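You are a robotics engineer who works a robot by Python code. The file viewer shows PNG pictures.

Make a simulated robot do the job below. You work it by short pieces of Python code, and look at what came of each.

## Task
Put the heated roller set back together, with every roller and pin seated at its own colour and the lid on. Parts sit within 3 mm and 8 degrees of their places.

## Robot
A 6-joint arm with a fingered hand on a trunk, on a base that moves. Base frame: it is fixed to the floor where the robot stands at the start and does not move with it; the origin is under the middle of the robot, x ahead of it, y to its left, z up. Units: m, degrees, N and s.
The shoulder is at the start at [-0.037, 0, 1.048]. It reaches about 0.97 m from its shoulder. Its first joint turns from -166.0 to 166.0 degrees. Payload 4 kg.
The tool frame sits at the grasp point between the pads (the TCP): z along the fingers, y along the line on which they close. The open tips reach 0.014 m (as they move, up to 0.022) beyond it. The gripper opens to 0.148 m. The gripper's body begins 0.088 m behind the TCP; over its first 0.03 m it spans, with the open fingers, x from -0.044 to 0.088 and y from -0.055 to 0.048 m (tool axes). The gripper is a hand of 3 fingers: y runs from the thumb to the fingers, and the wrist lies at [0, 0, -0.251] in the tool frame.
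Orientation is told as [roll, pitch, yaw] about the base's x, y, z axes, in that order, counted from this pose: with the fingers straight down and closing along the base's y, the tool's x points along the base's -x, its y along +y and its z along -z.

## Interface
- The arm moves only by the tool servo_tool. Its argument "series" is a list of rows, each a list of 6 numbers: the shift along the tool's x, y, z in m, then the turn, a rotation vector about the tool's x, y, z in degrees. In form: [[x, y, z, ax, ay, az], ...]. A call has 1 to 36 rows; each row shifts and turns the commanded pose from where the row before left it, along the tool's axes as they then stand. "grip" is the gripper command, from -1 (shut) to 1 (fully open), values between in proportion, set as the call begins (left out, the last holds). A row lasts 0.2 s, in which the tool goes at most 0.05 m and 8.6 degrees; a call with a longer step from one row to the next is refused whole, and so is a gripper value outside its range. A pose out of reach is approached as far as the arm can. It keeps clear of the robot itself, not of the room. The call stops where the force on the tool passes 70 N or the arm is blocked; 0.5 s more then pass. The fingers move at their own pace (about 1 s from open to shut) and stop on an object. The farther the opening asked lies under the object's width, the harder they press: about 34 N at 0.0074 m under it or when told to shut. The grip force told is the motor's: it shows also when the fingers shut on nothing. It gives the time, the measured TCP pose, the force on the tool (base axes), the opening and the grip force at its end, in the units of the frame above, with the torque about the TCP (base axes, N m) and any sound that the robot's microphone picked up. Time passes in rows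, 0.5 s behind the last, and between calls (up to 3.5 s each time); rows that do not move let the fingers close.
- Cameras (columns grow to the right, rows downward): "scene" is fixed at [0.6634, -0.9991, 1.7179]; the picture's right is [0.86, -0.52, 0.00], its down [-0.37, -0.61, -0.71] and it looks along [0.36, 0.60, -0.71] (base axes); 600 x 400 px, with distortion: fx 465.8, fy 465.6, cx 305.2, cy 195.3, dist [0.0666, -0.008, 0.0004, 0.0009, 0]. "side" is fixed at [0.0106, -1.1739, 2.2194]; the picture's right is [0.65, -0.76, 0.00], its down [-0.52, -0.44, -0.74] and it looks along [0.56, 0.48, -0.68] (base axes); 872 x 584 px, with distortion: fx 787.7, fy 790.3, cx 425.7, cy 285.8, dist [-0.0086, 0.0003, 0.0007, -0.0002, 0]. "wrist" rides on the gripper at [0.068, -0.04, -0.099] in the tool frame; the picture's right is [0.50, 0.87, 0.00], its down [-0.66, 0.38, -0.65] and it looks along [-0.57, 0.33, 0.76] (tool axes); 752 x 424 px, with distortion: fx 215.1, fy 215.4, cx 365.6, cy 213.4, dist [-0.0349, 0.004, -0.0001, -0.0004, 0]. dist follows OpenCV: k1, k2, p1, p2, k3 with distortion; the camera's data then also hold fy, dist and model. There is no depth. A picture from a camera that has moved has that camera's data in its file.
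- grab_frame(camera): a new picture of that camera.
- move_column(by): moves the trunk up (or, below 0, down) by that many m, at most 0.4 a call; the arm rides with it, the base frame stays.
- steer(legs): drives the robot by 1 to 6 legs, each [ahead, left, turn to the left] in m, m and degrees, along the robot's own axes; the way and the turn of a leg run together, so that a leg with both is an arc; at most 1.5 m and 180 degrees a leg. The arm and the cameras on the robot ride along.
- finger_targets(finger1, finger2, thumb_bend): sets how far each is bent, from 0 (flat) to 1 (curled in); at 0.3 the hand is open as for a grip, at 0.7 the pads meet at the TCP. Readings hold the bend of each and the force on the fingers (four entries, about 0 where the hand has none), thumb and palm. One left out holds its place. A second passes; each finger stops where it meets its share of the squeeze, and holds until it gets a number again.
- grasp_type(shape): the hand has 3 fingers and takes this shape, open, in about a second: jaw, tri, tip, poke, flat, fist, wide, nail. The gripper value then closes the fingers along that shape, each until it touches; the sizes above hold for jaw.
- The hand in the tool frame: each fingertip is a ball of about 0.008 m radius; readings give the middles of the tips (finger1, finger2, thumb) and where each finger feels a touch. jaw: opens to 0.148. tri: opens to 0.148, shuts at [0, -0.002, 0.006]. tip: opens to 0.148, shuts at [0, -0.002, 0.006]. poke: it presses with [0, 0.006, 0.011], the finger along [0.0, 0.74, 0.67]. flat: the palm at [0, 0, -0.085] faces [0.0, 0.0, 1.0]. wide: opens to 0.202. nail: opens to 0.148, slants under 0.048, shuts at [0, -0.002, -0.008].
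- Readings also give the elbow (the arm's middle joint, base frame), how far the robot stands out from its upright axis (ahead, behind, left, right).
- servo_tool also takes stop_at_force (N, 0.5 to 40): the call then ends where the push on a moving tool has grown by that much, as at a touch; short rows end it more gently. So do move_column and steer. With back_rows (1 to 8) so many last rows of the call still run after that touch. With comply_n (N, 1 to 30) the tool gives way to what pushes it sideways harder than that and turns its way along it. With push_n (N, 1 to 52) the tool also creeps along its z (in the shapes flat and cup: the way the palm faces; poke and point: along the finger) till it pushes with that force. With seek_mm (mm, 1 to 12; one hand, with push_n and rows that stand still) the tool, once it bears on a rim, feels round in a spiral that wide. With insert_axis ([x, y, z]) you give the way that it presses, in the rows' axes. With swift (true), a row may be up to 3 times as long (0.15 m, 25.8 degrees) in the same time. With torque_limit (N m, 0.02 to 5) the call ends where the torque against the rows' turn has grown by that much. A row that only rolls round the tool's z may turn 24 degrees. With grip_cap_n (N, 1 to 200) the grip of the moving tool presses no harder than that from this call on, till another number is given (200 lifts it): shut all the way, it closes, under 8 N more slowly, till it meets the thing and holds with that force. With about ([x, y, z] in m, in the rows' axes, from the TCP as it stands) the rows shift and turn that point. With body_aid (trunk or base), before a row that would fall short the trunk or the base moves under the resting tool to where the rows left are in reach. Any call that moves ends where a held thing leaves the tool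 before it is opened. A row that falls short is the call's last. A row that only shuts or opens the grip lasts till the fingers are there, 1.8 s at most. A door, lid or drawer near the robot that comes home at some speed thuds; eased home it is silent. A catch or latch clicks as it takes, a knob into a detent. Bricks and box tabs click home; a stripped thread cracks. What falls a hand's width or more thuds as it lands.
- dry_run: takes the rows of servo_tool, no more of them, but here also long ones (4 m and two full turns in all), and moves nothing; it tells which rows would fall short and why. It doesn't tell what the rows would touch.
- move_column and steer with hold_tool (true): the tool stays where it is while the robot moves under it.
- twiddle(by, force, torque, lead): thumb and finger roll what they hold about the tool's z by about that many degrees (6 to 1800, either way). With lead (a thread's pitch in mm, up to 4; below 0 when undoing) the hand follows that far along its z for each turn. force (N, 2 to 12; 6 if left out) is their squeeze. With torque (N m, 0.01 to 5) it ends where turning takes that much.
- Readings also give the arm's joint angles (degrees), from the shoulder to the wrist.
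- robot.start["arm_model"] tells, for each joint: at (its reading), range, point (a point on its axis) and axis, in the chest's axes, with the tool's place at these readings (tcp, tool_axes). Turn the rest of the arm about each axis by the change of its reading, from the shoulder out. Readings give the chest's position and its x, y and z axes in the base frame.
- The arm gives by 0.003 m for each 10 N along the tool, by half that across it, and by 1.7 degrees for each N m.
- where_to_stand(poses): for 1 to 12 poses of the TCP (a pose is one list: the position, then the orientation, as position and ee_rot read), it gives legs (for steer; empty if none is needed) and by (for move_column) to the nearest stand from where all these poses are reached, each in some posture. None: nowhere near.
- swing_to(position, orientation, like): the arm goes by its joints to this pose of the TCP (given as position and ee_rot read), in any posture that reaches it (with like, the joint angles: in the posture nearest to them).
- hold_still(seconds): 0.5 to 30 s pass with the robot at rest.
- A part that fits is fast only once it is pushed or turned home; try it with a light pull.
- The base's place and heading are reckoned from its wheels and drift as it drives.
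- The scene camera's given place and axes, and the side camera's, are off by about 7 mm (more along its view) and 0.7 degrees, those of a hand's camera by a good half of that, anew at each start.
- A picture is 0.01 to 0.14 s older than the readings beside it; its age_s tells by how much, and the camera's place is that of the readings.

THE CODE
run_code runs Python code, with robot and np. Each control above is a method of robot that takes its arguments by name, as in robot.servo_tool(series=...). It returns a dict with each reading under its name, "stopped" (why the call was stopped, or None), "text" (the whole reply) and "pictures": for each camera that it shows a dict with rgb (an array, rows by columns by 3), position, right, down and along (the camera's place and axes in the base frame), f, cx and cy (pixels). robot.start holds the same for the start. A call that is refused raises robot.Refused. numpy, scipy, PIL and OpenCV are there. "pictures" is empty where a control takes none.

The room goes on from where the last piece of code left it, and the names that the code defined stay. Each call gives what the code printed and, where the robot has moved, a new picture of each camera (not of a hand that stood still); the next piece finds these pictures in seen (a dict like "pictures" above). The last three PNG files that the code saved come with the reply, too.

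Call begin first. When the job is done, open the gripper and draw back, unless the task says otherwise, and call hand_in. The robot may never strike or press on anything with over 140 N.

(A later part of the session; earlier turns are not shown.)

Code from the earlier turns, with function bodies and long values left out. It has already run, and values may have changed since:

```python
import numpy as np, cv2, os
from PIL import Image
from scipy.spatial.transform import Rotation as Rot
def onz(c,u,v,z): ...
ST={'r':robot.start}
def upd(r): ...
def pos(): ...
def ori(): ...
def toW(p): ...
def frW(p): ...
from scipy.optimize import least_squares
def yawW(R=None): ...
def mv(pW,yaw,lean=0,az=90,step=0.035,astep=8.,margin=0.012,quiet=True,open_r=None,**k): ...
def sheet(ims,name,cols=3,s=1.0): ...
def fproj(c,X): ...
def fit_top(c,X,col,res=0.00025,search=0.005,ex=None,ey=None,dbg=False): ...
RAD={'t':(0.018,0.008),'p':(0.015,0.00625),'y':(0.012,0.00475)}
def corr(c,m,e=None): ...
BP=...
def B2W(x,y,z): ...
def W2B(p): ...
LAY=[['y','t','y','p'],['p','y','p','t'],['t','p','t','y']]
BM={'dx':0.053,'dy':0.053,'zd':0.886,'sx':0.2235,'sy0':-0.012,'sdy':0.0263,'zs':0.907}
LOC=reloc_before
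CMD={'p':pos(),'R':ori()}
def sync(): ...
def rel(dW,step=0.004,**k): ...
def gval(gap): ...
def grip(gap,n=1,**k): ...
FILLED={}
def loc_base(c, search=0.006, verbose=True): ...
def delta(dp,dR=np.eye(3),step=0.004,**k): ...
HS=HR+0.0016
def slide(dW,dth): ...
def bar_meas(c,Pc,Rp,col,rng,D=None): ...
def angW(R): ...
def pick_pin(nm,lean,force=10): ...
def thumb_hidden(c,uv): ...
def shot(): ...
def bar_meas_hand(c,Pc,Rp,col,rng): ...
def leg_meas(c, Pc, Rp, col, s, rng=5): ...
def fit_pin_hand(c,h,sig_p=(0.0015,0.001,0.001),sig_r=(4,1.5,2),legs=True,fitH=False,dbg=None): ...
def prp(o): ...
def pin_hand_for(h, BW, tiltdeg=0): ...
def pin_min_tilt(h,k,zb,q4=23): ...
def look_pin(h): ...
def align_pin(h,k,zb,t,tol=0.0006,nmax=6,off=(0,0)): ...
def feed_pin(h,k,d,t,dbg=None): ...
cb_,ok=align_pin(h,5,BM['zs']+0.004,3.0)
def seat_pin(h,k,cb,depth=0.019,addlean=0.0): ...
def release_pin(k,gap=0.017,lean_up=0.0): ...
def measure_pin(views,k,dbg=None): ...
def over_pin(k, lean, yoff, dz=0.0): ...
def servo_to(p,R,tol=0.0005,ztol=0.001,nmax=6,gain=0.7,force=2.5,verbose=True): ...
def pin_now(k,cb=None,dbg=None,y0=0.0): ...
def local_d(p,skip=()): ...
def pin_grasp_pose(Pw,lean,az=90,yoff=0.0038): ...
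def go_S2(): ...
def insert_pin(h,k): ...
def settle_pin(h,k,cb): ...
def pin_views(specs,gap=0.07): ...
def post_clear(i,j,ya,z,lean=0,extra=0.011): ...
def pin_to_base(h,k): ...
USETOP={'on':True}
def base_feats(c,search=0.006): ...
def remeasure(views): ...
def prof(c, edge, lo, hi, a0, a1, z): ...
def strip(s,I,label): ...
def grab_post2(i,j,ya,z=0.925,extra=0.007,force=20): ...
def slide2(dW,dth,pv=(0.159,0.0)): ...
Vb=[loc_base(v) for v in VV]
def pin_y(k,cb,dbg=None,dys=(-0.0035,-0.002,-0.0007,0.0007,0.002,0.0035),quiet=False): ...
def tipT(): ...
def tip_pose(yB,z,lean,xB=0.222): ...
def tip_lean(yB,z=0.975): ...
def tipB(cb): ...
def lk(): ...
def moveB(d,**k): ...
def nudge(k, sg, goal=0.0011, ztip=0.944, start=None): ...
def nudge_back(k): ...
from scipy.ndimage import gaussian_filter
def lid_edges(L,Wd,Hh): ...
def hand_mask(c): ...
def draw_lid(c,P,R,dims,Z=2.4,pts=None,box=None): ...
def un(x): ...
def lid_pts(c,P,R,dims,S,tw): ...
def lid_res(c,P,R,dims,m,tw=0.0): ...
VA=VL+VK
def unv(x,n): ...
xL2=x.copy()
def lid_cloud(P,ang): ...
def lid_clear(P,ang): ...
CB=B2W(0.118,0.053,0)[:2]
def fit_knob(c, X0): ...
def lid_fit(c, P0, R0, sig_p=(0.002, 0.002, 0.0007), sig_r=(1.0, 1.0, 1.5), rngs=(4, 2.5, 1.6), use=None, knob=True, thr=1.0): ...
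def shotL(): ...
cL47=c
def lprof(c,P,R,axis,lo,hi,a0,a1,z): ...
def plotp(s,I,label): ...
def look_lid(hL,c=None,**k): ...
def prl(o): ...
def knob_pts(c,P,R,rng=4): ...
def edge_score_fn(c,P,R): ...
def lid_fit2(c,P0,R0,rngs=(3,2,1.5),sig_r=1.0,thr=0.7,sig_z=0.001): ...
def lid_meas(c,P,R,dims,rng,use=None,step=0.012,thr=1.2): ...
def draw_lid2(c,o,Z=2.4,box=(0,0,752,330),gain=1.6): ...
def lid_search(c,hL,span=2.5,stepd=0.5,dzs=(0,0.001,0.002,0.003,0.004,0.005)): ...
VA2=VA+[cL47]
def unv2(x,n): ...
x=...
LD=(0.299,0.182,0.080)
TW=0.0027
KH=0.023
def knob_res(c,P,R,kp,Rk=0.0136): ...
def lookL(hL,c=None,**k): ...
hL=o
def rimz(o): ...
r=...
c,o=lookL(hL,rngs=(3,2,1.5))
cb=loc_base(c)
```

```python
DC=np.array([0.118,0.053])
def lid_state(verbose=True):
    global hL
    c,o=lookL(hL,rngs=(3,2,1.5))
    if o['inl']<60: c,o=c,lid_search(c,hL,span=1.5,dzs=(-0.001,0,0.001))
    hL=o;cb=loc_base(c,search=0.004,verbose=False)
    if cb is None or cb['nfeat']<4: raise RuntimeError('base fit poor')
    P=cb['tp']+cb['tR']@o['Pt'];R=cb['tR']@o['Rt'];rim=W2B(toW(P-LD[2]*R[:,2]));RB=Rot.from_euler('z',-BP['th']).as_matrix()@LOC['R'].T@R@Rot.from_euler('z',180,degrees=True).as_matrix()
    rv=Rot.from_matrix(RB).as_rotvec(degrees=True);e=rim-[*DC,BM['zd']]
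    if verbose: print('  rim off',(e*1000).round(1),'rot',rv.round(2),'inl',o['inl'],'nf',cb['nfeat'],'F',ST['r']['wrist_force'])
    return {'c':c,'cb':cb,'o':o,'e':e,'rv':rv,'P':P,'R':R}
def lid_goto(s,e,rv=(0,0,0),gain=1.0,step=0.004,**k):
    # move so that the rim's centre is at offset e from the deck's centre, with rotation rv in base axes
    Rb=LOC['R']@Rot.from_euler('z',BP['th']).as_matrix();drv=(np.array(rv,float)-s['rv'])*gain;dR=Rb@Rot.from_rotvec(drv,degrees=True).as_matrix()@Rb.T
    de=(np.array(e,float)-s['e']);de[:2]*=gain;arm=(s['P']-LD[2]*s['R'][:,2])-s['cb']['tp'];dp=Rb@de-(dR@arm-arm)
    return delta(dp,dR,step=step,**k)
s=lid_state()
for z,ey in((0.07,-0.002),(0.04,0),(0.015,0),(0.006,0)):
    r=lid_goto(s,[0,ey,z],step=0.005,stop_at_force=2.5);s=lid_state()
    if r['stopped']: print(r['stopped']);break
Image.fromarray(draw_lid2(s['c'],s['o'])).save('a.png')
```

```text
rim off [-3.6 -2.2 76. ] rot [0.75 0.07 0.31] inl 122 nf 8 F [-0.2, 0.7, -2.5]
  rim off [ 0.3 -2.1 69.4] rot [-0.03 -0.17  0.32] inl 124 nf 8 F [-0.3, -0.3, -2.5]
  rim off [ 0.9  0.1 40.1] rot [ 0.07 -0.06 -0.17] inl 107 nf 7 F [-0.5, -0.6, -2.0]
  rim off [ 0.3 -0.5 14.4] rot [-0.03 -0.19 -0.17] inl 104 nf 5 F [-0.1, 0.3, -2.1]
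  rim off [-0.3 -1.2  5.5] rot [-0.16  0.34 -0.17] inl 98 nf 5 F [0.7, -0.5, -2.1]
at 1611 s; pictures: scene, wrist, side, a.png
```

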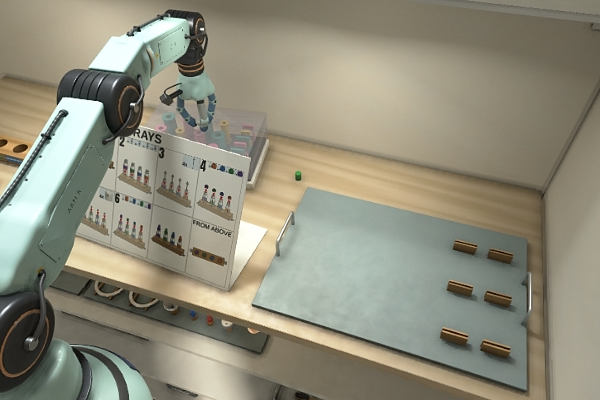

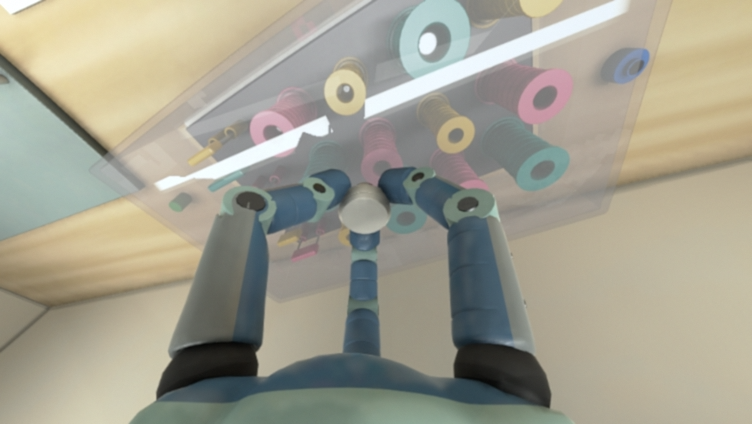

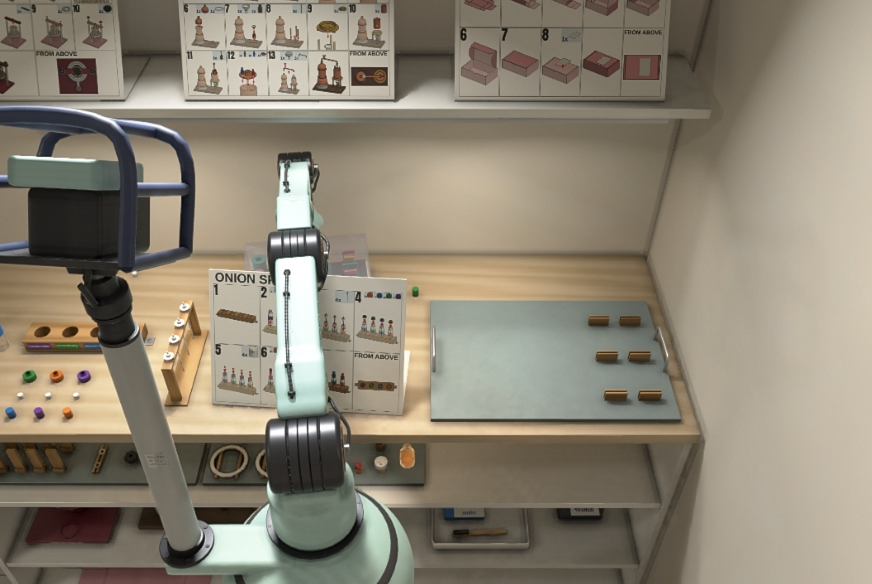

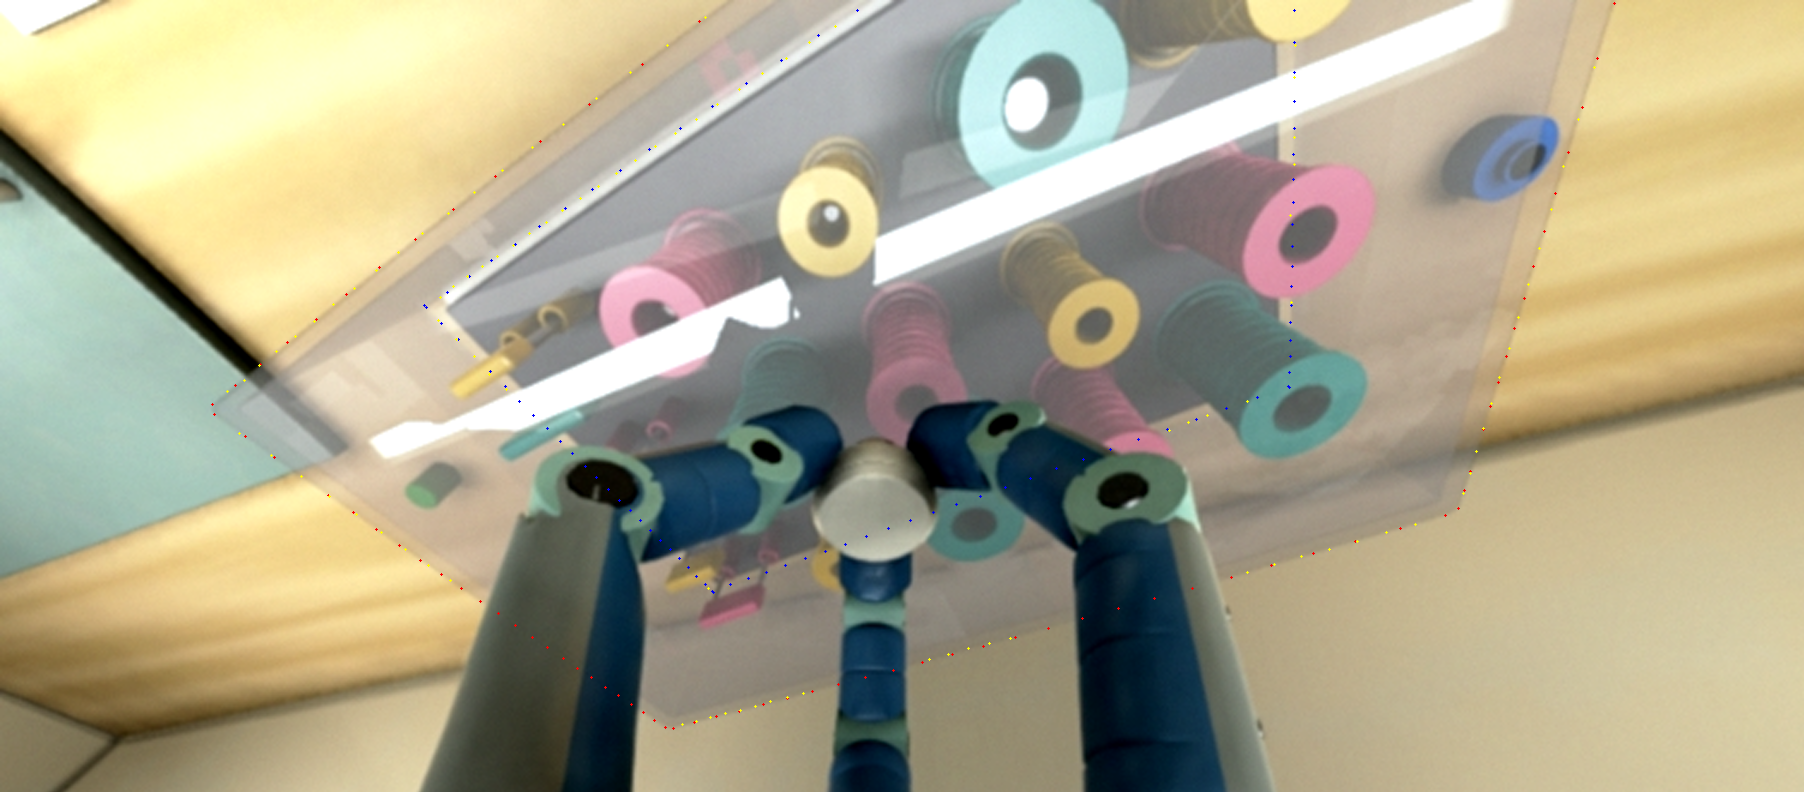

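```python
def deck_check(cb):
    out=[]
    for nm,edge,e0,a0,a1,sg in(('front L','y',-0.0343,0.09,0.13,-1),('front R','y',-0.0343,0.18,0.22,-1),('front RR','y',-0.0343,0.225,0.255,-1),('left F','x',-0.0278,0.012,0.022,-1),('left B','x',-0.0278,0.075,0.095,-1),('right F','x',0.2637,-0.03,-0.012,1),('back L','y',0.1404,0.012,0.03,1)):
        s_,I=prof(cb,edge,e0-0.004,e0+0.004,a0,a1,BM['zd']);g=np.gradient(gaussian_filter(I.mean(1),3))*sg;k=g.argmax();out.append((nm,round(float(s_[k]-e0)*1000,1),round(float(g[k]*10),1)))
    print(out)
deck_check(s['cb']);print(s['cb']['feats'],s['cb']['dtp']*1000,s['cb']['drot'],s['o']['st'])
print('earlier view, no lid');deck_check(Vb[-1]);deck_check(Vb[-2]);print('through lid, high');deck_check(cb)
```

```text
[('front L', 0.0, 48.6), ('front R', 0.2, 45.0), ('front RR', 0.2, 43.2), ('left F', 3.5, 13.4), ('left B', 3.7, 0.2), ('right F', -0.5, 18.0), ('back L', -1.4, 11.6)]
[(('top', 0, 2), 0.2), (('top', 0, 1), 2.64), (('top', 1, 1), 0.13), (('top', 2, 2), 0.45), (('top', 2, 0), 0.13), (('top', 3, 0), 0.07)] [0.0502 0.4475 0.7342] [ 0.0056 -0.0119  0.1713] {'b0': (4, 3, 0.1), 'b1': (6, 5, 0.1), 'b2': (22, 22, -0.2), 'b3': (6, 5, 0.4), 't0': (21, 21, -0.3), 't1': (14, 14, 0.0), 't2': (20, 19, 0.0), 't3': (9, 9, -0.0), 'knob': 0.74}
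earlier view, no lid
[('front L', 0.1, 80.2), ('front R', 0.0, 76.6), ('front RR', 0.1, 73.2), ('left F', -3.7, 1.5), ('left B', -2.5, 8.5), ('right F', -0.7, 29.7), ('back L', -0.8, 23.6)]
[('front L', 0.5, 64.4), ('front R', 0.5, 56.0), ('front RR', 0.6, 53.6), ('left F', -1.7, 66.3), ('left B', -1.7, 49.0), ('right F', 3.5, 5.3), ('back L', 0.4, 12.6)]
through lid, high
[('front L', -0.2, 41.6), ('front R', 0.0, 40.3), ('front RR', 0.1, 39.8), ('left F', 2.8, 0.8), ('left B', 0.2, 7.8), ('right F', 0.1, 11.2), ('back L', -1.0, 9.9)]
at 1611 s; pictures: none, as the robot has not moved
```

```python
def margin(s):
    a=np.radians(s['rv'][2]);return max(abs(s['e'][0])+abs(a)*0.088,abs(s['e'][1])+abs(a)*0.146)
def lid_align(s,z=0.0028,tol=0.00065,n=10):
    for it in range(n):
        if margin(s)<tol and abs(s['e'][2]-z)<0.0012 and np.abs(s['rv'][:2]).max()<0.4: return s,True
        rv=s['rv'].copy();rv[:2]=np.where(np.abs(rv[:2])>0.25,0,rv[:2]);rv[2]=0 if abs(rv[2])>0.06 else rv[2]
        r=lid_goto(s,[0,0,z],rv,gain=0.7,step=0.001,stop_at_force=2.0);s=lid_state()
        if r['stopped']: print('touched');return s,False
    return s,False
s,ok=lid_align(s);print(ok,margin(s))
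if ok or margin(s)<0.0009:
    r=rel([0,0,-0.0075],step=0.0008,stop_at_force=2.0);print(r['stopped']);s=lid_state();print(upd(robot.hold_still(seconds=1))['wrist_force'])
Image.fromarray(draw_lid2(s['c'],s['o'])).save('a.png')
```

```text
Traceback (most recent call last):
  File "code142", line 10, in <module>
    s,ok=lid_align(s);print(ok,margin(s))
         ~~~~~~~~~^^^
  File "code142", line 7, in lid_align
    r=lid_goto(s,[0,0,z],rv,gain=0.7,step=0.001,stop_at_force=2.0);s=lid_state()
                                                                     ~~~~~~~~~^^
  File "code140", line 7, in lid_state
    if cb is None or cb['nfeat']<4: raise RuntimeError('base fit poor')
                                    ^^^^^^^^^^^^^^^^^^^^^^^^^^^^^^^^^^^
RuntimeError: base fit poor
at 1612 s; pictures: scene, wrist, side
```

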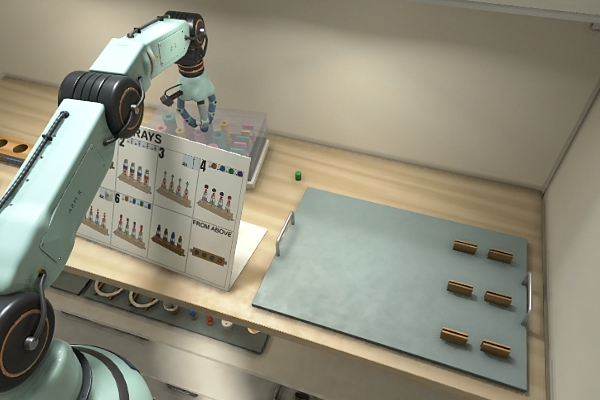

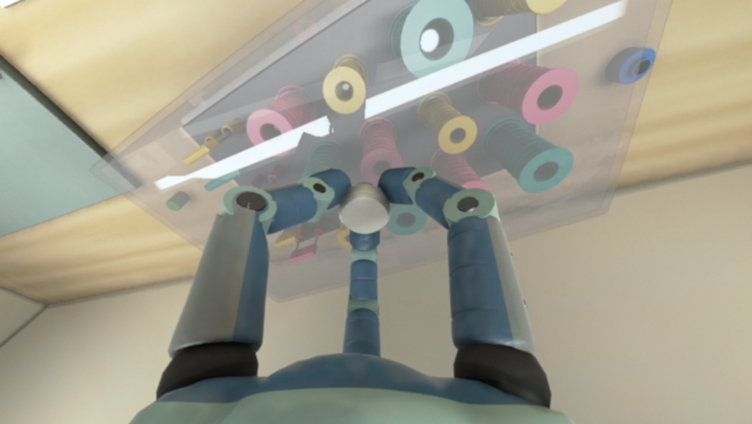

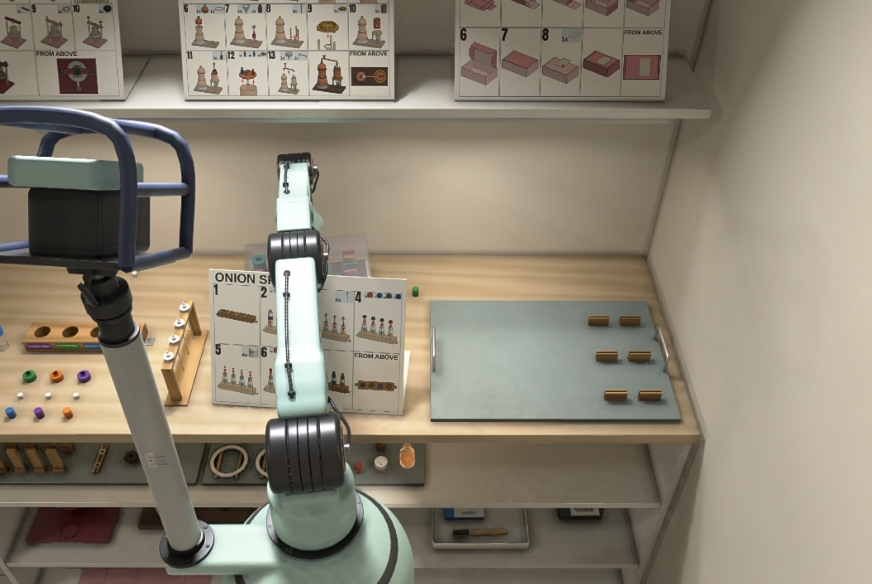

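```python
FILLED[(0,1)]=B2W(-0.0006,BM['dy']-0.0005,BM['zd']+HS)
def loc_base2(c):
    cc=c
    for it in range(2):
        U=[];X=[];nm=[]
        for (i,j),Xw in FILLED.items():
            uv=fproj(cc,frW(Xw))[0]
            if not(10<uv[0]<742 and 10<uv[1]<370): continue
            f=fit_top(cc,frW(Xw),LAY[j][i],search=0.003)
            if f and f['inl']>=62 and abs(f['R']-RAD[LAY[j][i]][0])<0.0008: U.append(f['uv']);X.append(frW(Xw));nm.append((i,j,f['inl']))
        U=np.array(U);X=np.array(X);E=[]
        for a in np.arange(0.11,0.25,0.02):
            s_,I=prof(cc,'y',-0.0343-0.003,-0.0343+0.0025,a-0.008,a+0.008,BM['zd']);g=-np.gradient(gaussian_filter(I.mean(1),3));k=g.argmax()
            if g[k]>1.5 and 2<k<len(g)-3: E.append((a,fproj(cc,frW(B2W(a,s_[k],BM['zd'])))[0]))
        def f(e):
            c2=corr(c,np.zeros(6),e);r=[((fproj(c2,X)-U)*0.5/0.12).ravel()]
            if USETOP.get('edge',True): r.append([(W2B(toW(onz(c2,*uv,BM['zd'])))[1]+0.0343)/0.0004 for a,uv in E])
            return np.r_[np.concatenate(r),e[:2]/0.001,e[2]/0.01,e[3:5]/0.01,(e[5]-0.0005)/0.0007]
        sol=least_squares(f,np.zeros(6),x_scale=1e-3,loss='cauchy',f_scale=1.5);cc=corr(c,np.zeros(6),sol.x)
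    dR=Rot.from_rotvec(sol.x[:3]).as_matrix();cc['tR']=dR@c['tR'];cc['tp']=cc['position']+dR@(c['tp']-c['position'])
    rs=np.linalg.norm(fproj(cc,X)-U,axis=1);cc['nfeat']=int((rs<0.6).sum());cc['dtp']=LOC['R'].T@(cc['tp']-c['tp']);cc['drot']=np.degrees(sol.x[:3]);cc['feats']=list(zip(nm,rs.round(2).tolist()));cc['ne']=len(E);return cc
def lid_state(verbose=True):
    global hL
    c,o=lookL(hL,rngs=(2,1.5),sig_r=0.5)
    if o['inl']<55: o=lid_search(c,hL,span=1.5,dzs=(-0.001,0,0.001))
    hL=o;cb=loc_base2(c)
    if cb['nfeat']<3: raise RuntimeError('base fit poor')
    P=cb['tp']+cb['tR']@o['Pt'];R=cb['tR']@o['Rt'];rim=W2B(toW(P-LD[2]*R[:,2]));RB=Rot.from_euler('z',-BP['th']).as_matrix()@LOC['R'].T@R@Rot.from_euler('z',180,degrees=True).as_matrix()
    rv=Rot.from_matrix(RB).as_rotvec(degrees=True);e=rim-[*DC,BM['zd']]
    if verbose: print('  rim off',(e*1000).round(1),'rot',rv.round(2),'inl',o['inl'],'nf',cb['nfeat'],cb['ne'],'shift',(cb['dtp']*1000).round(1),round(cb['drot'][2],2),'F',ST['r']['wrist_force'])
    return {'c':c,'cb':cb,'o':o,'e':e,'rv':rv,'P':P,'R':R}
s=lid_state();print(s['cb']['feats']);prl(s['o']);deck_check(s['cb'])
```

```text
  rim off [0.2 0.9 2.5] rot [ 0.37 -0.05  0.17] inl 77 nf 8 8 shift [-0.3 -0.5  0.2] 0.11 F [0.7, 0.4, -2.4]
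[((0, 2, 112), 0.15), ((0, 1, 119), 0.08), ((1, 2, 64), 7.57), ((1, 1, 120), 0.15), ((1, 0, 74), 0.23), ((2, 2, 92), 0.42), ((2, 1, 76), 0.45), ((2, 0, 108), 0.3), ((3, 0, 75), 0.35)]
 Pt [ 0.9  2.1 12.6] rot in hand [-1.07  0.14  1.01] W euler [  -0.4     0.03 -170.68] {'b0': (3, 3, 0.1), 'b1': (4, 1, -0.5), 'b2': (22, 22, -0.1), 'b3': (2, 1, 0.5), 't0': (21, 9, -0.6), 't1': (14, 13, 0.1), 't2': (20, 20, 0.1), 't3': (8, 8, 0.0), 'knob': 0.93}
[('front L', -0.1, 41.5), ('front R', 0.1, 36.2), ('front RR', 0.2, 34.7), ('left F', 2.1, 19.6), ('left B', 2.7, 0.6), ('right F', -0.2, 18.1), ('back L', -1.3, 11.6)]
at 1612 s; pictures: none, as the robot has not moved
```

```python
def lid_fit3(c,h0,rngs=(2.5,1.5),sig_r=0.7):
    P0,R0=c['tp']+c['tR']@h0['Pt'],c['tR']@h0['Rt'];x=np.zeros(6);unx=lambda x:(P0+R0@x[:3],R0@Rot.from_rotvec(x[3:]).as_matrix())
    for rng in rngs:
        m=lid_meas(c,*unx(x),LD,rng,use=lambda nm:nm[0]=='t',step=0.008,thr=0.7)
        def f(x):
            r=lid_res(c,*unx(x),LD,m,TW);return np.r_[np.sign(r)*np.sqrt(np.log1p((r/0.35)**2))*0.8,x[:2]/0.001,x[2]/0.0002,x[3:]/np.radians(sig_r)]
        x=least_squares(f,x,x_scale=1e-3).x
    P,R=unx(x);r=lid_res(c,P,R,LD,m,TW);nm=np.array([q[2] for q in m[0]])
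    return {'P':P,'R':R,'Pt':c['tR'].T@(P-c['tp']),'Rt':c['tR'].T@R,'m':m,'inl':int((np.abs(r)<0.6).sum()),'st':{str(k):(int((nm==k).sum()),int((np.abs(r[nm==k])<0.6).sum()),round(float(np.median(r[nm==k])),1)) for k in sorted(set(nm))}}
hREF={'Pt':o['Pt'].copy(),'Rt':o['Rt'].copy()};prl(o);prl(lid_fit3(c,hREF))
def lid_state(verbose=True):
    c=shotL();o=lid_fit3(c,hREF);cb=loc_base2(c)
    if cb['nfeat']<3: raise RuntimeError('base fit poor')
    P=cb['tp']+cb['tR']@o['Pt'];R=cb['tR']@o['Rt'];rim=W2B(toW(P-LD[2]*R[:,2]));RB=Rot.from_euler('z',-BP['th']).as_matrix()@LOC['R'].T@R@Rot.from_euler('z',180,degrees=True).as_matrix()
    rv=Rot.from_matrix(RB).as_rotvec(degrees=True);e=rim-[*DC,BM['zd']]
    if verbose: print('  rim off',(e*1000).round(1),'rot',rv.round(2),'inl',o['inl'],'inhand',Rot.from_matrix(hREF['Rt'].T@o['Rt']).as_rotvec(degrees=True).round(2),'nf',cb['nfeat'],cb['ne'],'shift',(cb['dtp']*1000).round(1),round(cb['drot'][2],2),'F',ST['r']['wrist_force'])
    return {'c':c,'cb':cb,'o':o,'e':e,'rv':rv,'P':P,'R':R}
s=lid_state();prl(s['o'])
s,ok=lid_align(s);print(ok,margin(s))
```

```text
Pt [ 0.6  2.  12.5] rot in hand [-0.45 -0.02  1.  ] W euler [  -0.75   -0.09 -170.51] {'b0': (16, 16, 0.0), 'b1': (14, 14, -0.0), 'b2': (20, 20, -0.0), 'b3': (9, 8, 0.1), 't0': (22, 22, -0.1), 't1': (14, 14, 0.0), 't2': (20, 20, -0.0), 't3': (9, 9, -0.0), 'knob': 0.76}
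 Pt [ 0.7  2.  12.6] rot in hand [-0.47 -0.01  0.99] W euler [  -0.77   -0.07 -170.52] {'t0': (22, 22, -0.0), 't1': (14, 14, 0.0), 't2': (20, 20, 0.0), 't3': (9, 9, 0.1)}
  rim off [0.1 0.3 2.5] rot [-0.11  0.18  0.17] inl 62 inhand [-0.14 -0.05  0.01] nf 8 8 shift [-0.3 -0.5  0.2] 0.11 F [0.7, 0.4, -2.4]
 Pt [ 0.6  2.  12.6] rot in hand [-0.59 -0.08  1.01] W euler [   0.07   -0.19 -170.68] {'t0': (21, 21, -0.0), 't1': (14, 12, 0.0), 't2': (20, 20, -0.0), 't3': (9, 9, 0.0)}
  rim off [0.1 0.5 3.9] rot [-0.21  0.11  0.15] inl 61 inhand [-0.01 -0.01  0.  ] nf 8 8 shift [-0.5 -0.8  0.2] 0.04 F [1.1, 0.4, -2.5]
  rim off [ 0.3 -0.2  2.8] rot [-0.1   0.14  0.16] inl 63 inhand [-0.17 -0.05  0.  ] nf 7 8 shift [-1.  -0.9  0.5] 0.06 F [0.0, 0.6, -2.0]
True 0.000580119624464931
at 1613 s; pictures: scene, wrist, side
```

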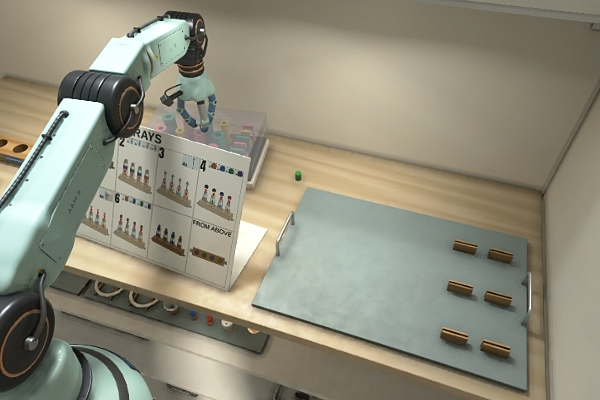

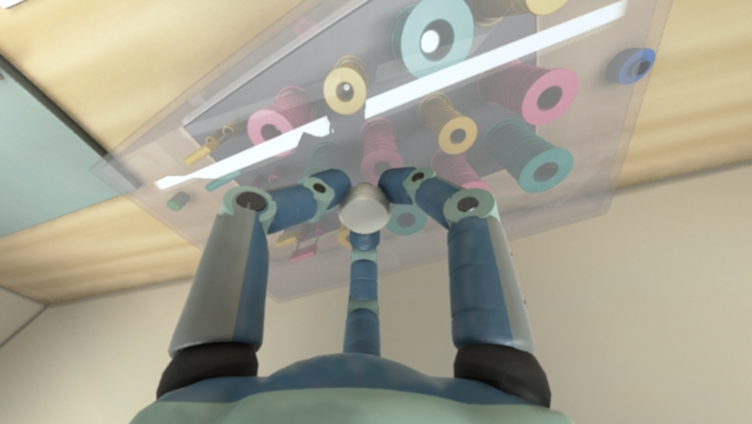

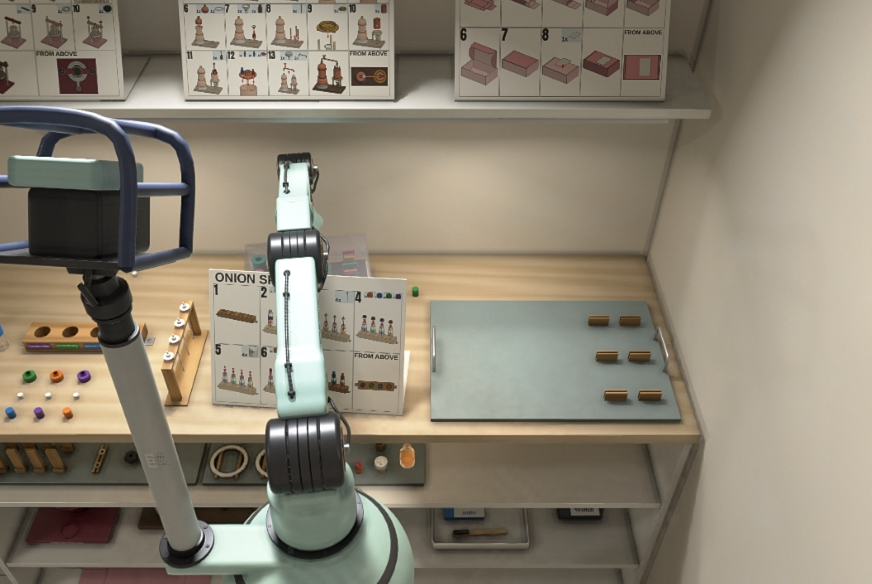

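```python
r=rel([0,0,-0.007],step=0.0007,stop_at_force=2.0);print(r['stopped']);s=lid_state();r=upd(robot.hold_still(seconds=1));print(r['wrist_force'],{k:v for k,v in r.items() if 'torque' in k or 'sound' in k})
```

```text
None
  rim off [-0.3  0.6 -3.2] rot [-0.3   0.06  0.11] inl 64 inhand [ 0.03 -0.   -0.04] nf 7 8 shift [-0.6 -0.2  0.2] 0.06 F [0.0, -0.3, -2.3]
[-0.8, -1.1, -2.3] {'torque': [-0.06, 0.0, -0.03]}
at 1617 s; pictures: scene, wrist, side
```

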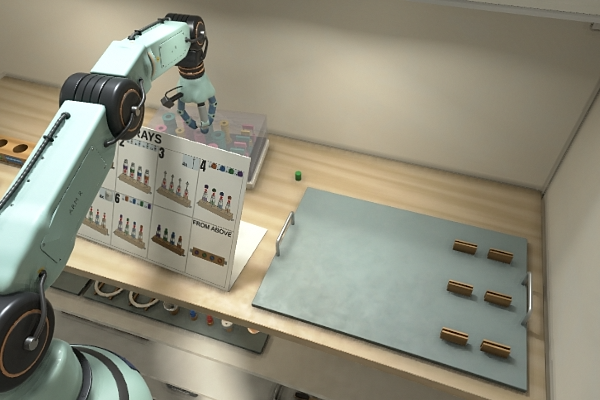

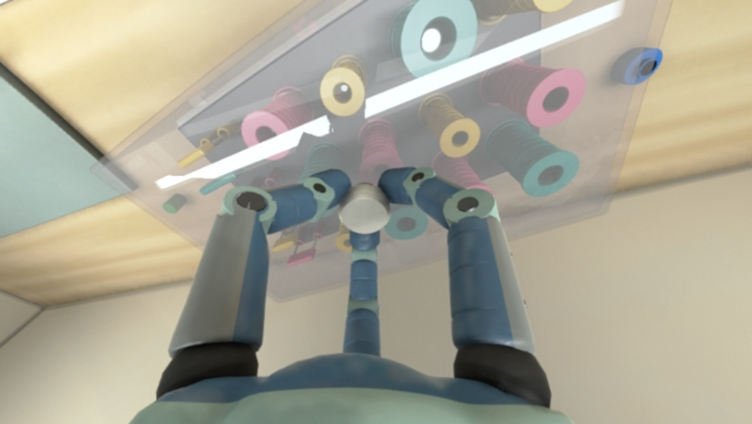

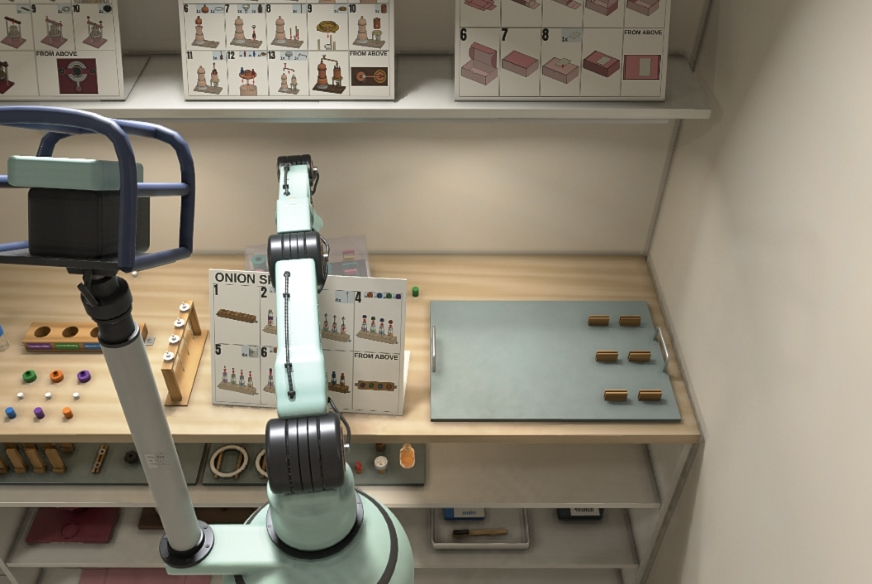

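```python
r=moveB([0.0002,-0.0005,-0.0045],step=0.0007,stop_at_force=2.5);print(r['stopped']);s=lid_state()
r=moveB([-0.5*s['e'][0],-0.5*s['e'][1],-0.007],step=0.0005,stop_at_force=4.0);print(r['stopped']);s=lid_state();r=upd(robot.hold_still(seconds=1));print(r['wrist_force'],r['torque'],toW(pos()));print(r['text'][-300:])
```

```text
None
  rim off [-0.3  0.6 -7.2] rot [-0.16  0.07  0.13] inl 62 inhand [-0.15 -0.02 -0.05] nf 8 8 shift [-0.2 -0.6  0. ] 0.06 F [-0.1, -1.4, -2.0]
stopped in row 4: the force on the tool changed by as much as was asked; the commanded pose now lies on the row's line, as far along as the tool got
  rim off [-0.2 -0.  -7.2] rot [-0.01  0.07  0.14] inl 63 inhand [-0.21 -0.01 -0.02] nf 8 8 shift [-0.3 -0.4 -0.1] 0.03 F [0.3, -0.8, -1.2]
[-0.1, 0.1, -3.2] [-0.03, -0.02, 0.01] [0.6079 0.7176 0.9722]
7.5, -34.7]
elbow: [0.759, -0.2894, 1.2627]
trunk travel left (down, up): [-0.317, 0.0]
robot x, y, heading: [0.4853, -0.5159, 32.7]
stands out: [0.757, 0.26, 0.343, 0.26]
chest position: [0.4559, -0.5382, 1.1716]
chest axes: [[0.8397, 0.539, -0.0666], [-0.5402, 0.8415, 0.0], [0.056, 0.036, 0.9978]]
at 1621 s; pictures: scene, wrist, side
```

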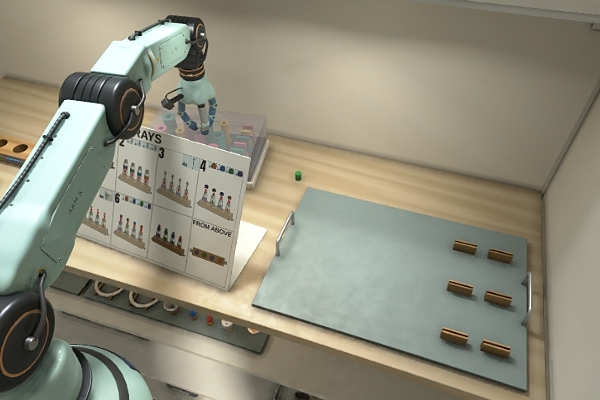

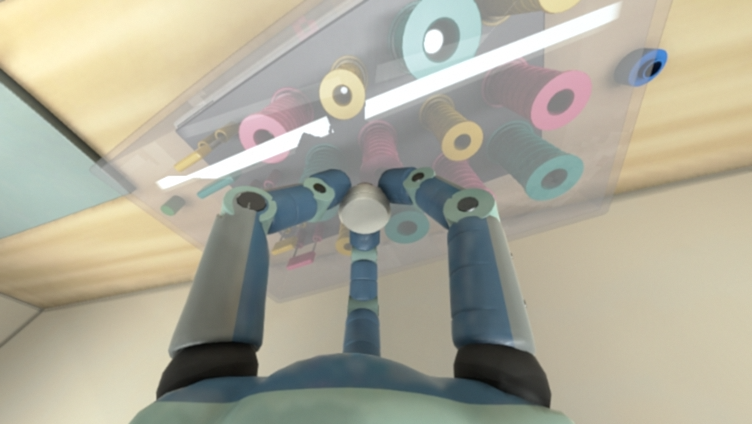

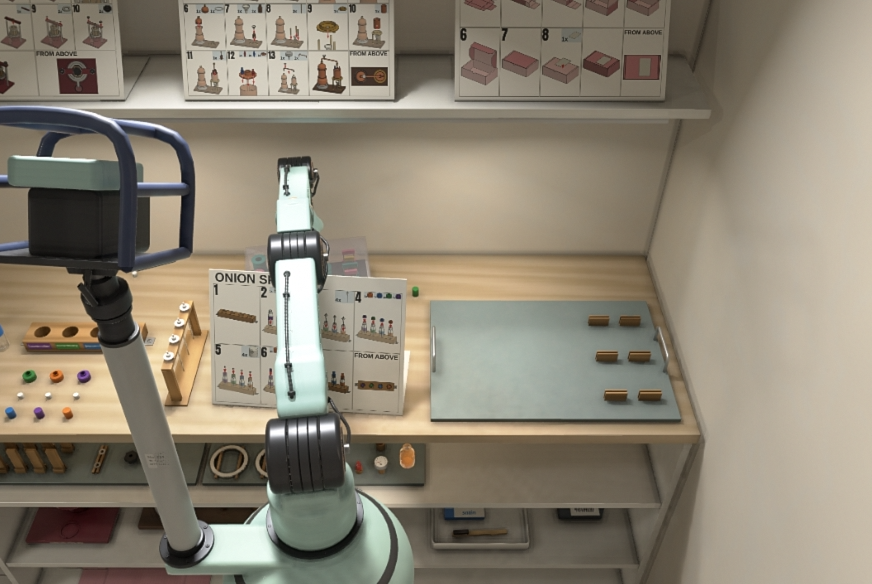

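```python
for it in range(8):
    r=rel([0,0,-0.0009],step=0.0003,gain=0,stop_at_force=12);s=lid_state(False);r2=upd(robot.hold_still(seconds=0.5))
    print('tcp z',round(toW(pos())[2],4),'rim',(s['e']*1000).round(1),s['rv'].round(2),'F',r2['wrist_force'],r2['torque'],r['stopped'],[l for l in r['text'].split('\n') if 'sound' in l or 'hear' in l])
    if r2['wrist_force'][2]>7 or r['stopped']: break
```

```text
tcp z 0.9728 rim [ 0.7 -0.2 -7.3] [-0.11  0.07  0.17] F [-0.8, 0.8, 0.6] [-0.01, 0.02, -0.03] None []
tcp z 0.9717 rim [-0.2  0.2 -7.3] [-0.06  0.08  0.21] F [1.4, 0.0, -0.3] [0.0, 0.03, -0.04] None []
tcp z 0.9717 rim [-0.1  0.2 -7.3] [-0.09  0.09  0.2 ] F [0.5, 1.4, 3.1] [-0.02, 0.05, 0.01] None []
tcp z 0.9717 rim [ 0.1 -0.5 -7.2] [-0.1   0.06  0.22] F [0.9, 0.6, 2.4] [-0.03, 0.0, 0.0] None []
tcp z 0.9717 rim [ 0.1 -0.6 -7.2] [-0.15  0.08  0.23] F [0.5, -1.9, 6.9] [-0.06, -0.02, 0.01] None []
tcp z 0.9717 rim [ 0.1 -0.6 -7.3] [-0.08  0.07  0.22] F [0.9, 0.2, 8.2] [-0.03, 0.08, -0.01] None []
at 1632 s; pictures: scene, wrist, side
```

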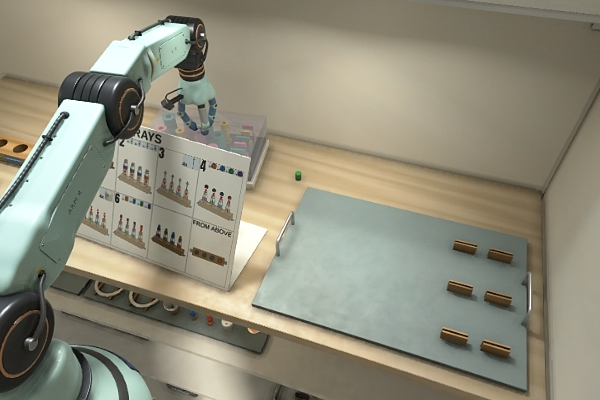

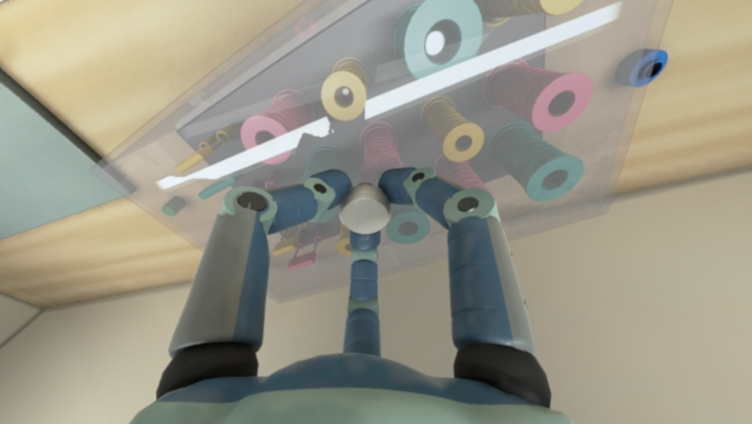

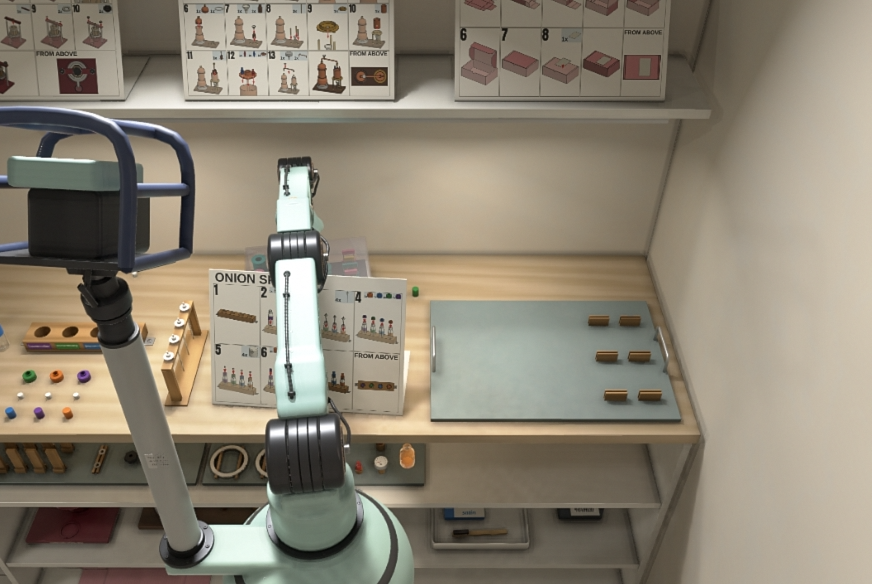

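```python
for it in range(6):
    r=rel([0,0,-0.0015],step=0.0004,gain=0);s=lid_state(False)
    print('tcp z',round(toW(pos())[2],4),'rim',(s['e']*1000).round(1),s['rv'].round(2),'F',r['wrist_force'],r['finger_gap'],r['stopped'],(CMD['p']-pos()).round(4))
    if r['wrist_force'][2]>23 or r['stopped'] or np.linalg.norm(r['wrist_force'][:2])>5: break
print(r['text'][:700])
```

```text
tcp z 0.9717 rim [ 0.1 -0.6 -7.3] [-0.13  0.08  0.22] F [-0.5, -0.2, 10.8] 0.0236 None [ 0.      0.0018 -0.0064]
tcp z 0.9716 rim [ 0.1 -0.5 -7.3] [-0.07  0.03  0.22] F [-0.1, -1.6, 11.9] 0.0236 None [ 0.      0.0017 -0.0078]
  off by [ 0.  -1.8  9.3]
tcp z 0.9716 rim [ 0.1 -0.6 -7.2] [-0.08  0.07  0.21] F [-0.5, -1.1, 16.3] 0.0237 None [0. 0. 0.]
tcp z 0.9699 rim [ 0.1 -0.5 -7.3] [-0.08  0.    0.22] F [-0.5, 1.3, 18.4] 0.027 None [-0.0017 -0.0013  0.0002]
tcp z 0.9699 rim [ 0.  -0.5 -7.3] [-0.01  0.04  0.21] F [0.7, 0.8, 20.1] 0.027 None [-0.0017 -0.0013 -0.0013]
tcp z 0.9698 rim [-0.  -0.5 -7.4] [-0.03  0.01  0.22] F [1.5, 0.9, 23.3] 0.0274 None [-0.0017 -0.0014 -0.0027]
time_s: 1638.8
position: [1.0217, -0.0664, 0.9698]
ee_rot: [-0.2, 0.2, -15.1]
wrist_force: [1.5, 0.9, 23.3]
torque: [-0.06, -0.01, 0.0]
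finger_gap: 0.0274
grip_force: 22.2
shape: jaw
bend: [0.65, 0.65, 0.63]
finger forces: [35.5, 38.7, 0.0, 0.0, 36.6, 0.1]
fingertips: [[0.0158, 0.0097, 0.0042], [-0.0151, 0.0103, 0.0038], [-0.0004, -0.0168, 0.0043]]
touch: [[0.0131, 0.008, 0.006], [-0.0132, 0.0085, 0.0066], [0.0002, -0.0153, 0.0066]]
joint angles: [-7.5, 65.9, 0.0, 33.8, -0.5, 76.9, -34.6]
elbow: [0.7592, -0.2871, 1.2635]
joints allow a turn about the tool's z of: [200.0, -130.0]
trunk travel left (down, up): [-0.317, 0.0]
robot x, y, heading: [0.4853, -0.5159, 32.7]
stands out: [0.757, 0.26,
at 1639 s; pictures: scene, wrist, side
```

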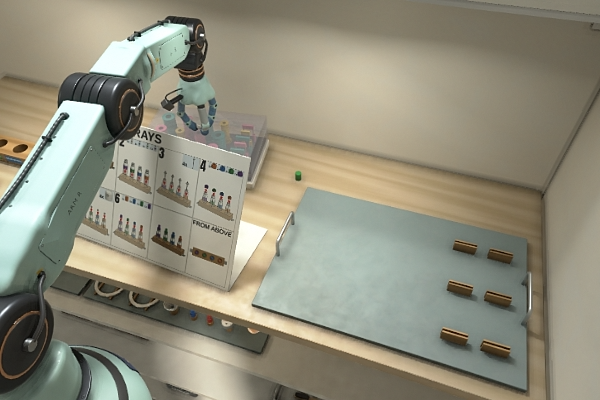

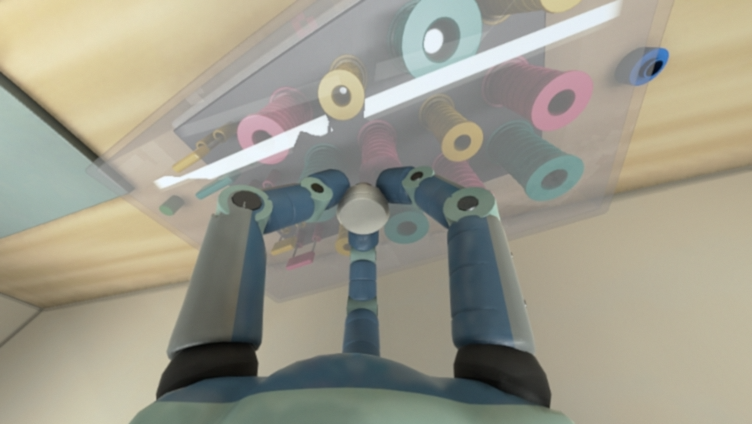

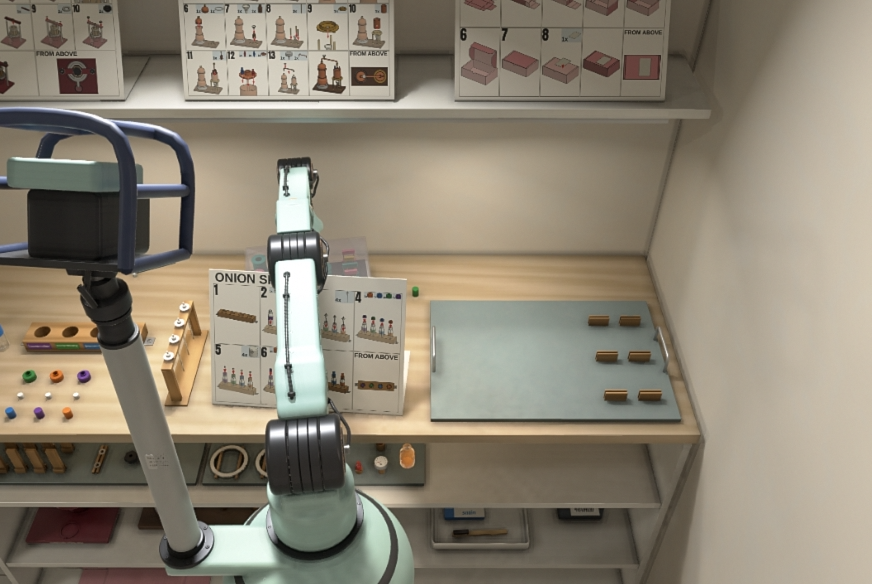

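```python
for it in range(14):
    F=ST['r']['wrist_force'][2]
    if F<1.5: break
    d=float(np.clip(F/4000,0.0007,0.003));r=upd(robot.servo_tool(series=[[0,0,-d/3,0,0,0]]*3));print(round(toW(pos())[2],4),r['wrist_force'],r['finger_gap'])
r=grip(0.028,n=3);print(r['finger_gap'],r['wrist_force'],toW(pos()))
r=upd(robot.servo_tool(series=[[0,0,-0.0005,0,0,0]]*2,grip=gval(0.048)));r=upd(robot.servo_tool(series=[[0,0,0,0,0,0]]*3));print(r['finger_gap'],r['wrist_force'],r['finger forces'],toW(pos()));sync()
r=rel([0,0,0.03],step=0.003,stop_at_force=2.5);print(r['stopped'],toW(pos()),r['wrist_force'])
```

```text
0.9698 [2.2, 2.8, 17.2] 0.0273
0.9698 [-1.0, 1.3, 13.1] 0.0273
0.9698 [-1.8, 2.1, 7.2] 0.0273
0.9699 [-1.5, 0.5, 4.7] 0.0275
0.9699 [-2.0, 0.6, -1.1] 0.0274
0.028 [-0.7, -0.1, 2.9] [0.6099 0.7172 0.9715]
0.0472 [0.6, -0.1, 2.1] [0.6, 2.2, 0.0, 0.1, 0.0, 0.1] [0.6095 0.7186 0.9716]
None [0.6091 0.7175 0.9999] [-0.4, 0.4, 0.9]
at 1650 s; pictures: scene, wrist, side
```

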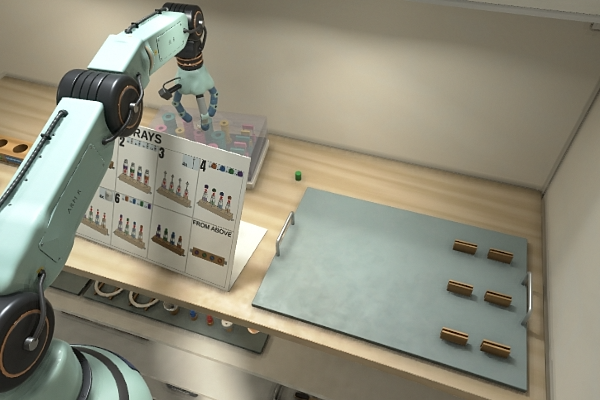

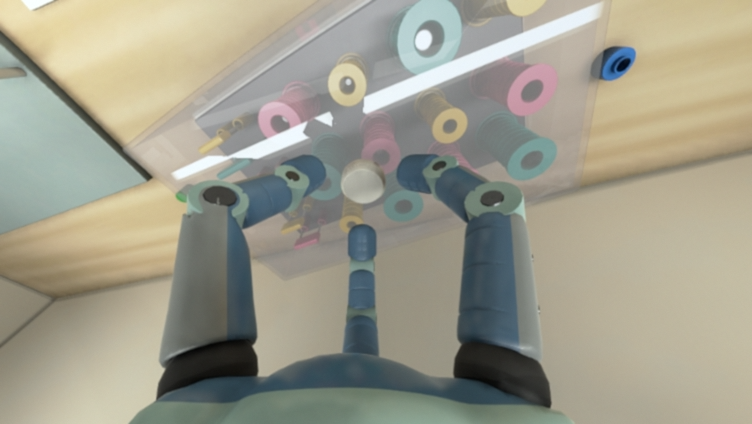

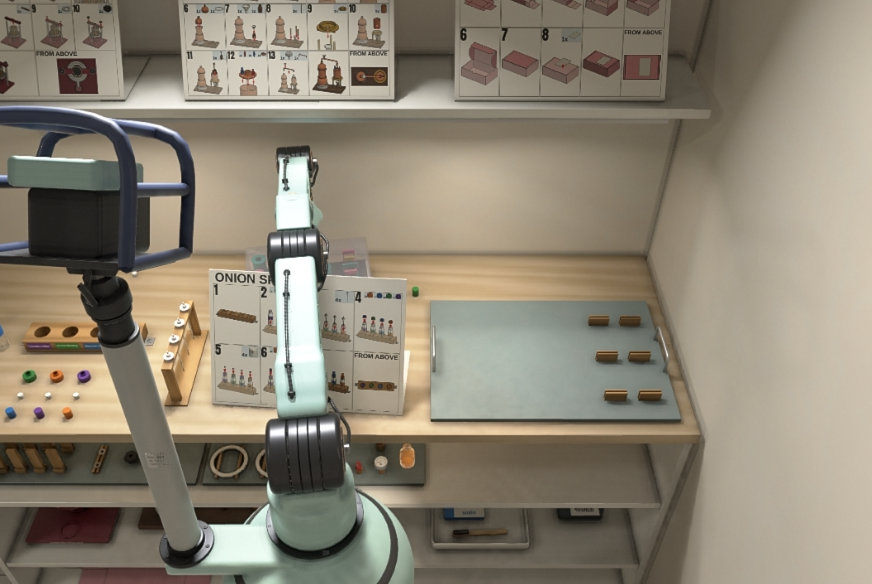

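```python
rel([0,-0.004,0.025],step=0.008);grip(0.07);VF=[shotL()]
for (x,y,z,yaw,ln) in [(0.235,0.03,1.01,0,2),(0.245,0.07,1.01,-10,9),(0.25,0.02,1.02,70,1),(0.27,0.04,1.0,143,4)]:
    mv(B2W(x,y,z+0.015),yaw+np.degrees(BP['th']),ln,90,step=0.025);VF.append(shotL())
mv((0.87,0.66,1.02),120,0,90,step=0.025);mv((0.865,0.655,0.95),120,0,90,step=0.02);VF.append(shotL());mv((0.87,0.66,1.03),60,0,90,step=0.025);VF.append(shotL())
PB=frW(B2W(*DC,0.959));RB_=LOC['R']@Rot.from_euler('z',BP['th']+np.pi).as_matrix();VFb=[]
for v in VF:
    try: b=loc_base(v,search=0.004)
    except Exception as e: b=None
    b=b if b is not None and b['nfeat']>=4 else v;b['open_r']=v['open_r'];VFb.append(b)
    o=lid_fit2(b,PB,RB_,rngs=(3,2,1.5));rim=W2B(toW(o['P']-LD[2]*o['R'][:,2]))-[*DC,BM['zd']];print('   lid rim off',(rim*1000).round(1),Rot.from_matrix(o['R']@RB_.T).as_rotvec(degrees=True).round(2),o['inl'])
sheet([v['rgb'] for v in VF[1:]],'a.png',2,1.25)
```

```text
base fit 10 / 10 med px 0.15 shift mm [ 0.2 -0.5  0.6] rot [-0.02  0.02  0.11]
   lid rim off [ 0.6  0.2 -7.7] [ 1.53 -0.77  0.  ] 70
 base fit 4 / 4 med px 0.1 shift mm [-0.6 -0.3  1. ] rot [ 0.01 -0.01 -0.04]
   lid rim off [ 2.2 -0.2 -8.4] [-0.28 -0.62  0.27] 53
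base not found 1
Traceback (most recent call last):
  File "code150", line 10, in <module>
    o=lid_fit2(b,PB,RB_,rngs=(3,2,1.5));rim=W2B(toW(o['P']-LD[2]*o['R'][:,2]))-[*DC,BM['zd']];print('   lid rim off',(rim*1000).round(1),Rot.from_matrix(o['R']@RB_.T).as_rotvec(degrees=True).round(2),o['inl'])
  File "code135", line 28, in lid_fit2
    x=least_squares(f,x,x_scale=1e-3).x
      ~~~~~~~~~~~~~^^^^^^^^^^^^^^^^^^
  File "code135", line 27, in f
    r=lid_res(c,*unx(x),LD,m,TW);s_=max(0.35,rng/5);k=knob_res(c,*unx(x),kp);return np.r_[np.sign(r)*np.sqrt(np.log1p((r/s_)**2))*0.8,np.sign(k)*np.sqrt(np.log1p((k/0.6)**2))*0.7,x[:2]/0.002,x[2]/sig_z,x[3:]/np.radians(sig_r)]
                                                      ~~~~~~~~^^^^^^^^^^^^^^
  File "code138", line 2, in knob_res
    def knob_res(c,P,R,kp,Rk=0.0136): return((fproj(c,P+(kp[1]*Rk+[0,0,KH])@R.T)-kp[0])*kp[2]).sum(1)
                                                         ~~~~~~~~^~~~~~~~~
ValueError: operands could not be broadcast together with shapes (0,) (3,)
at 1668 s; pictures: scene, wrist, side
```

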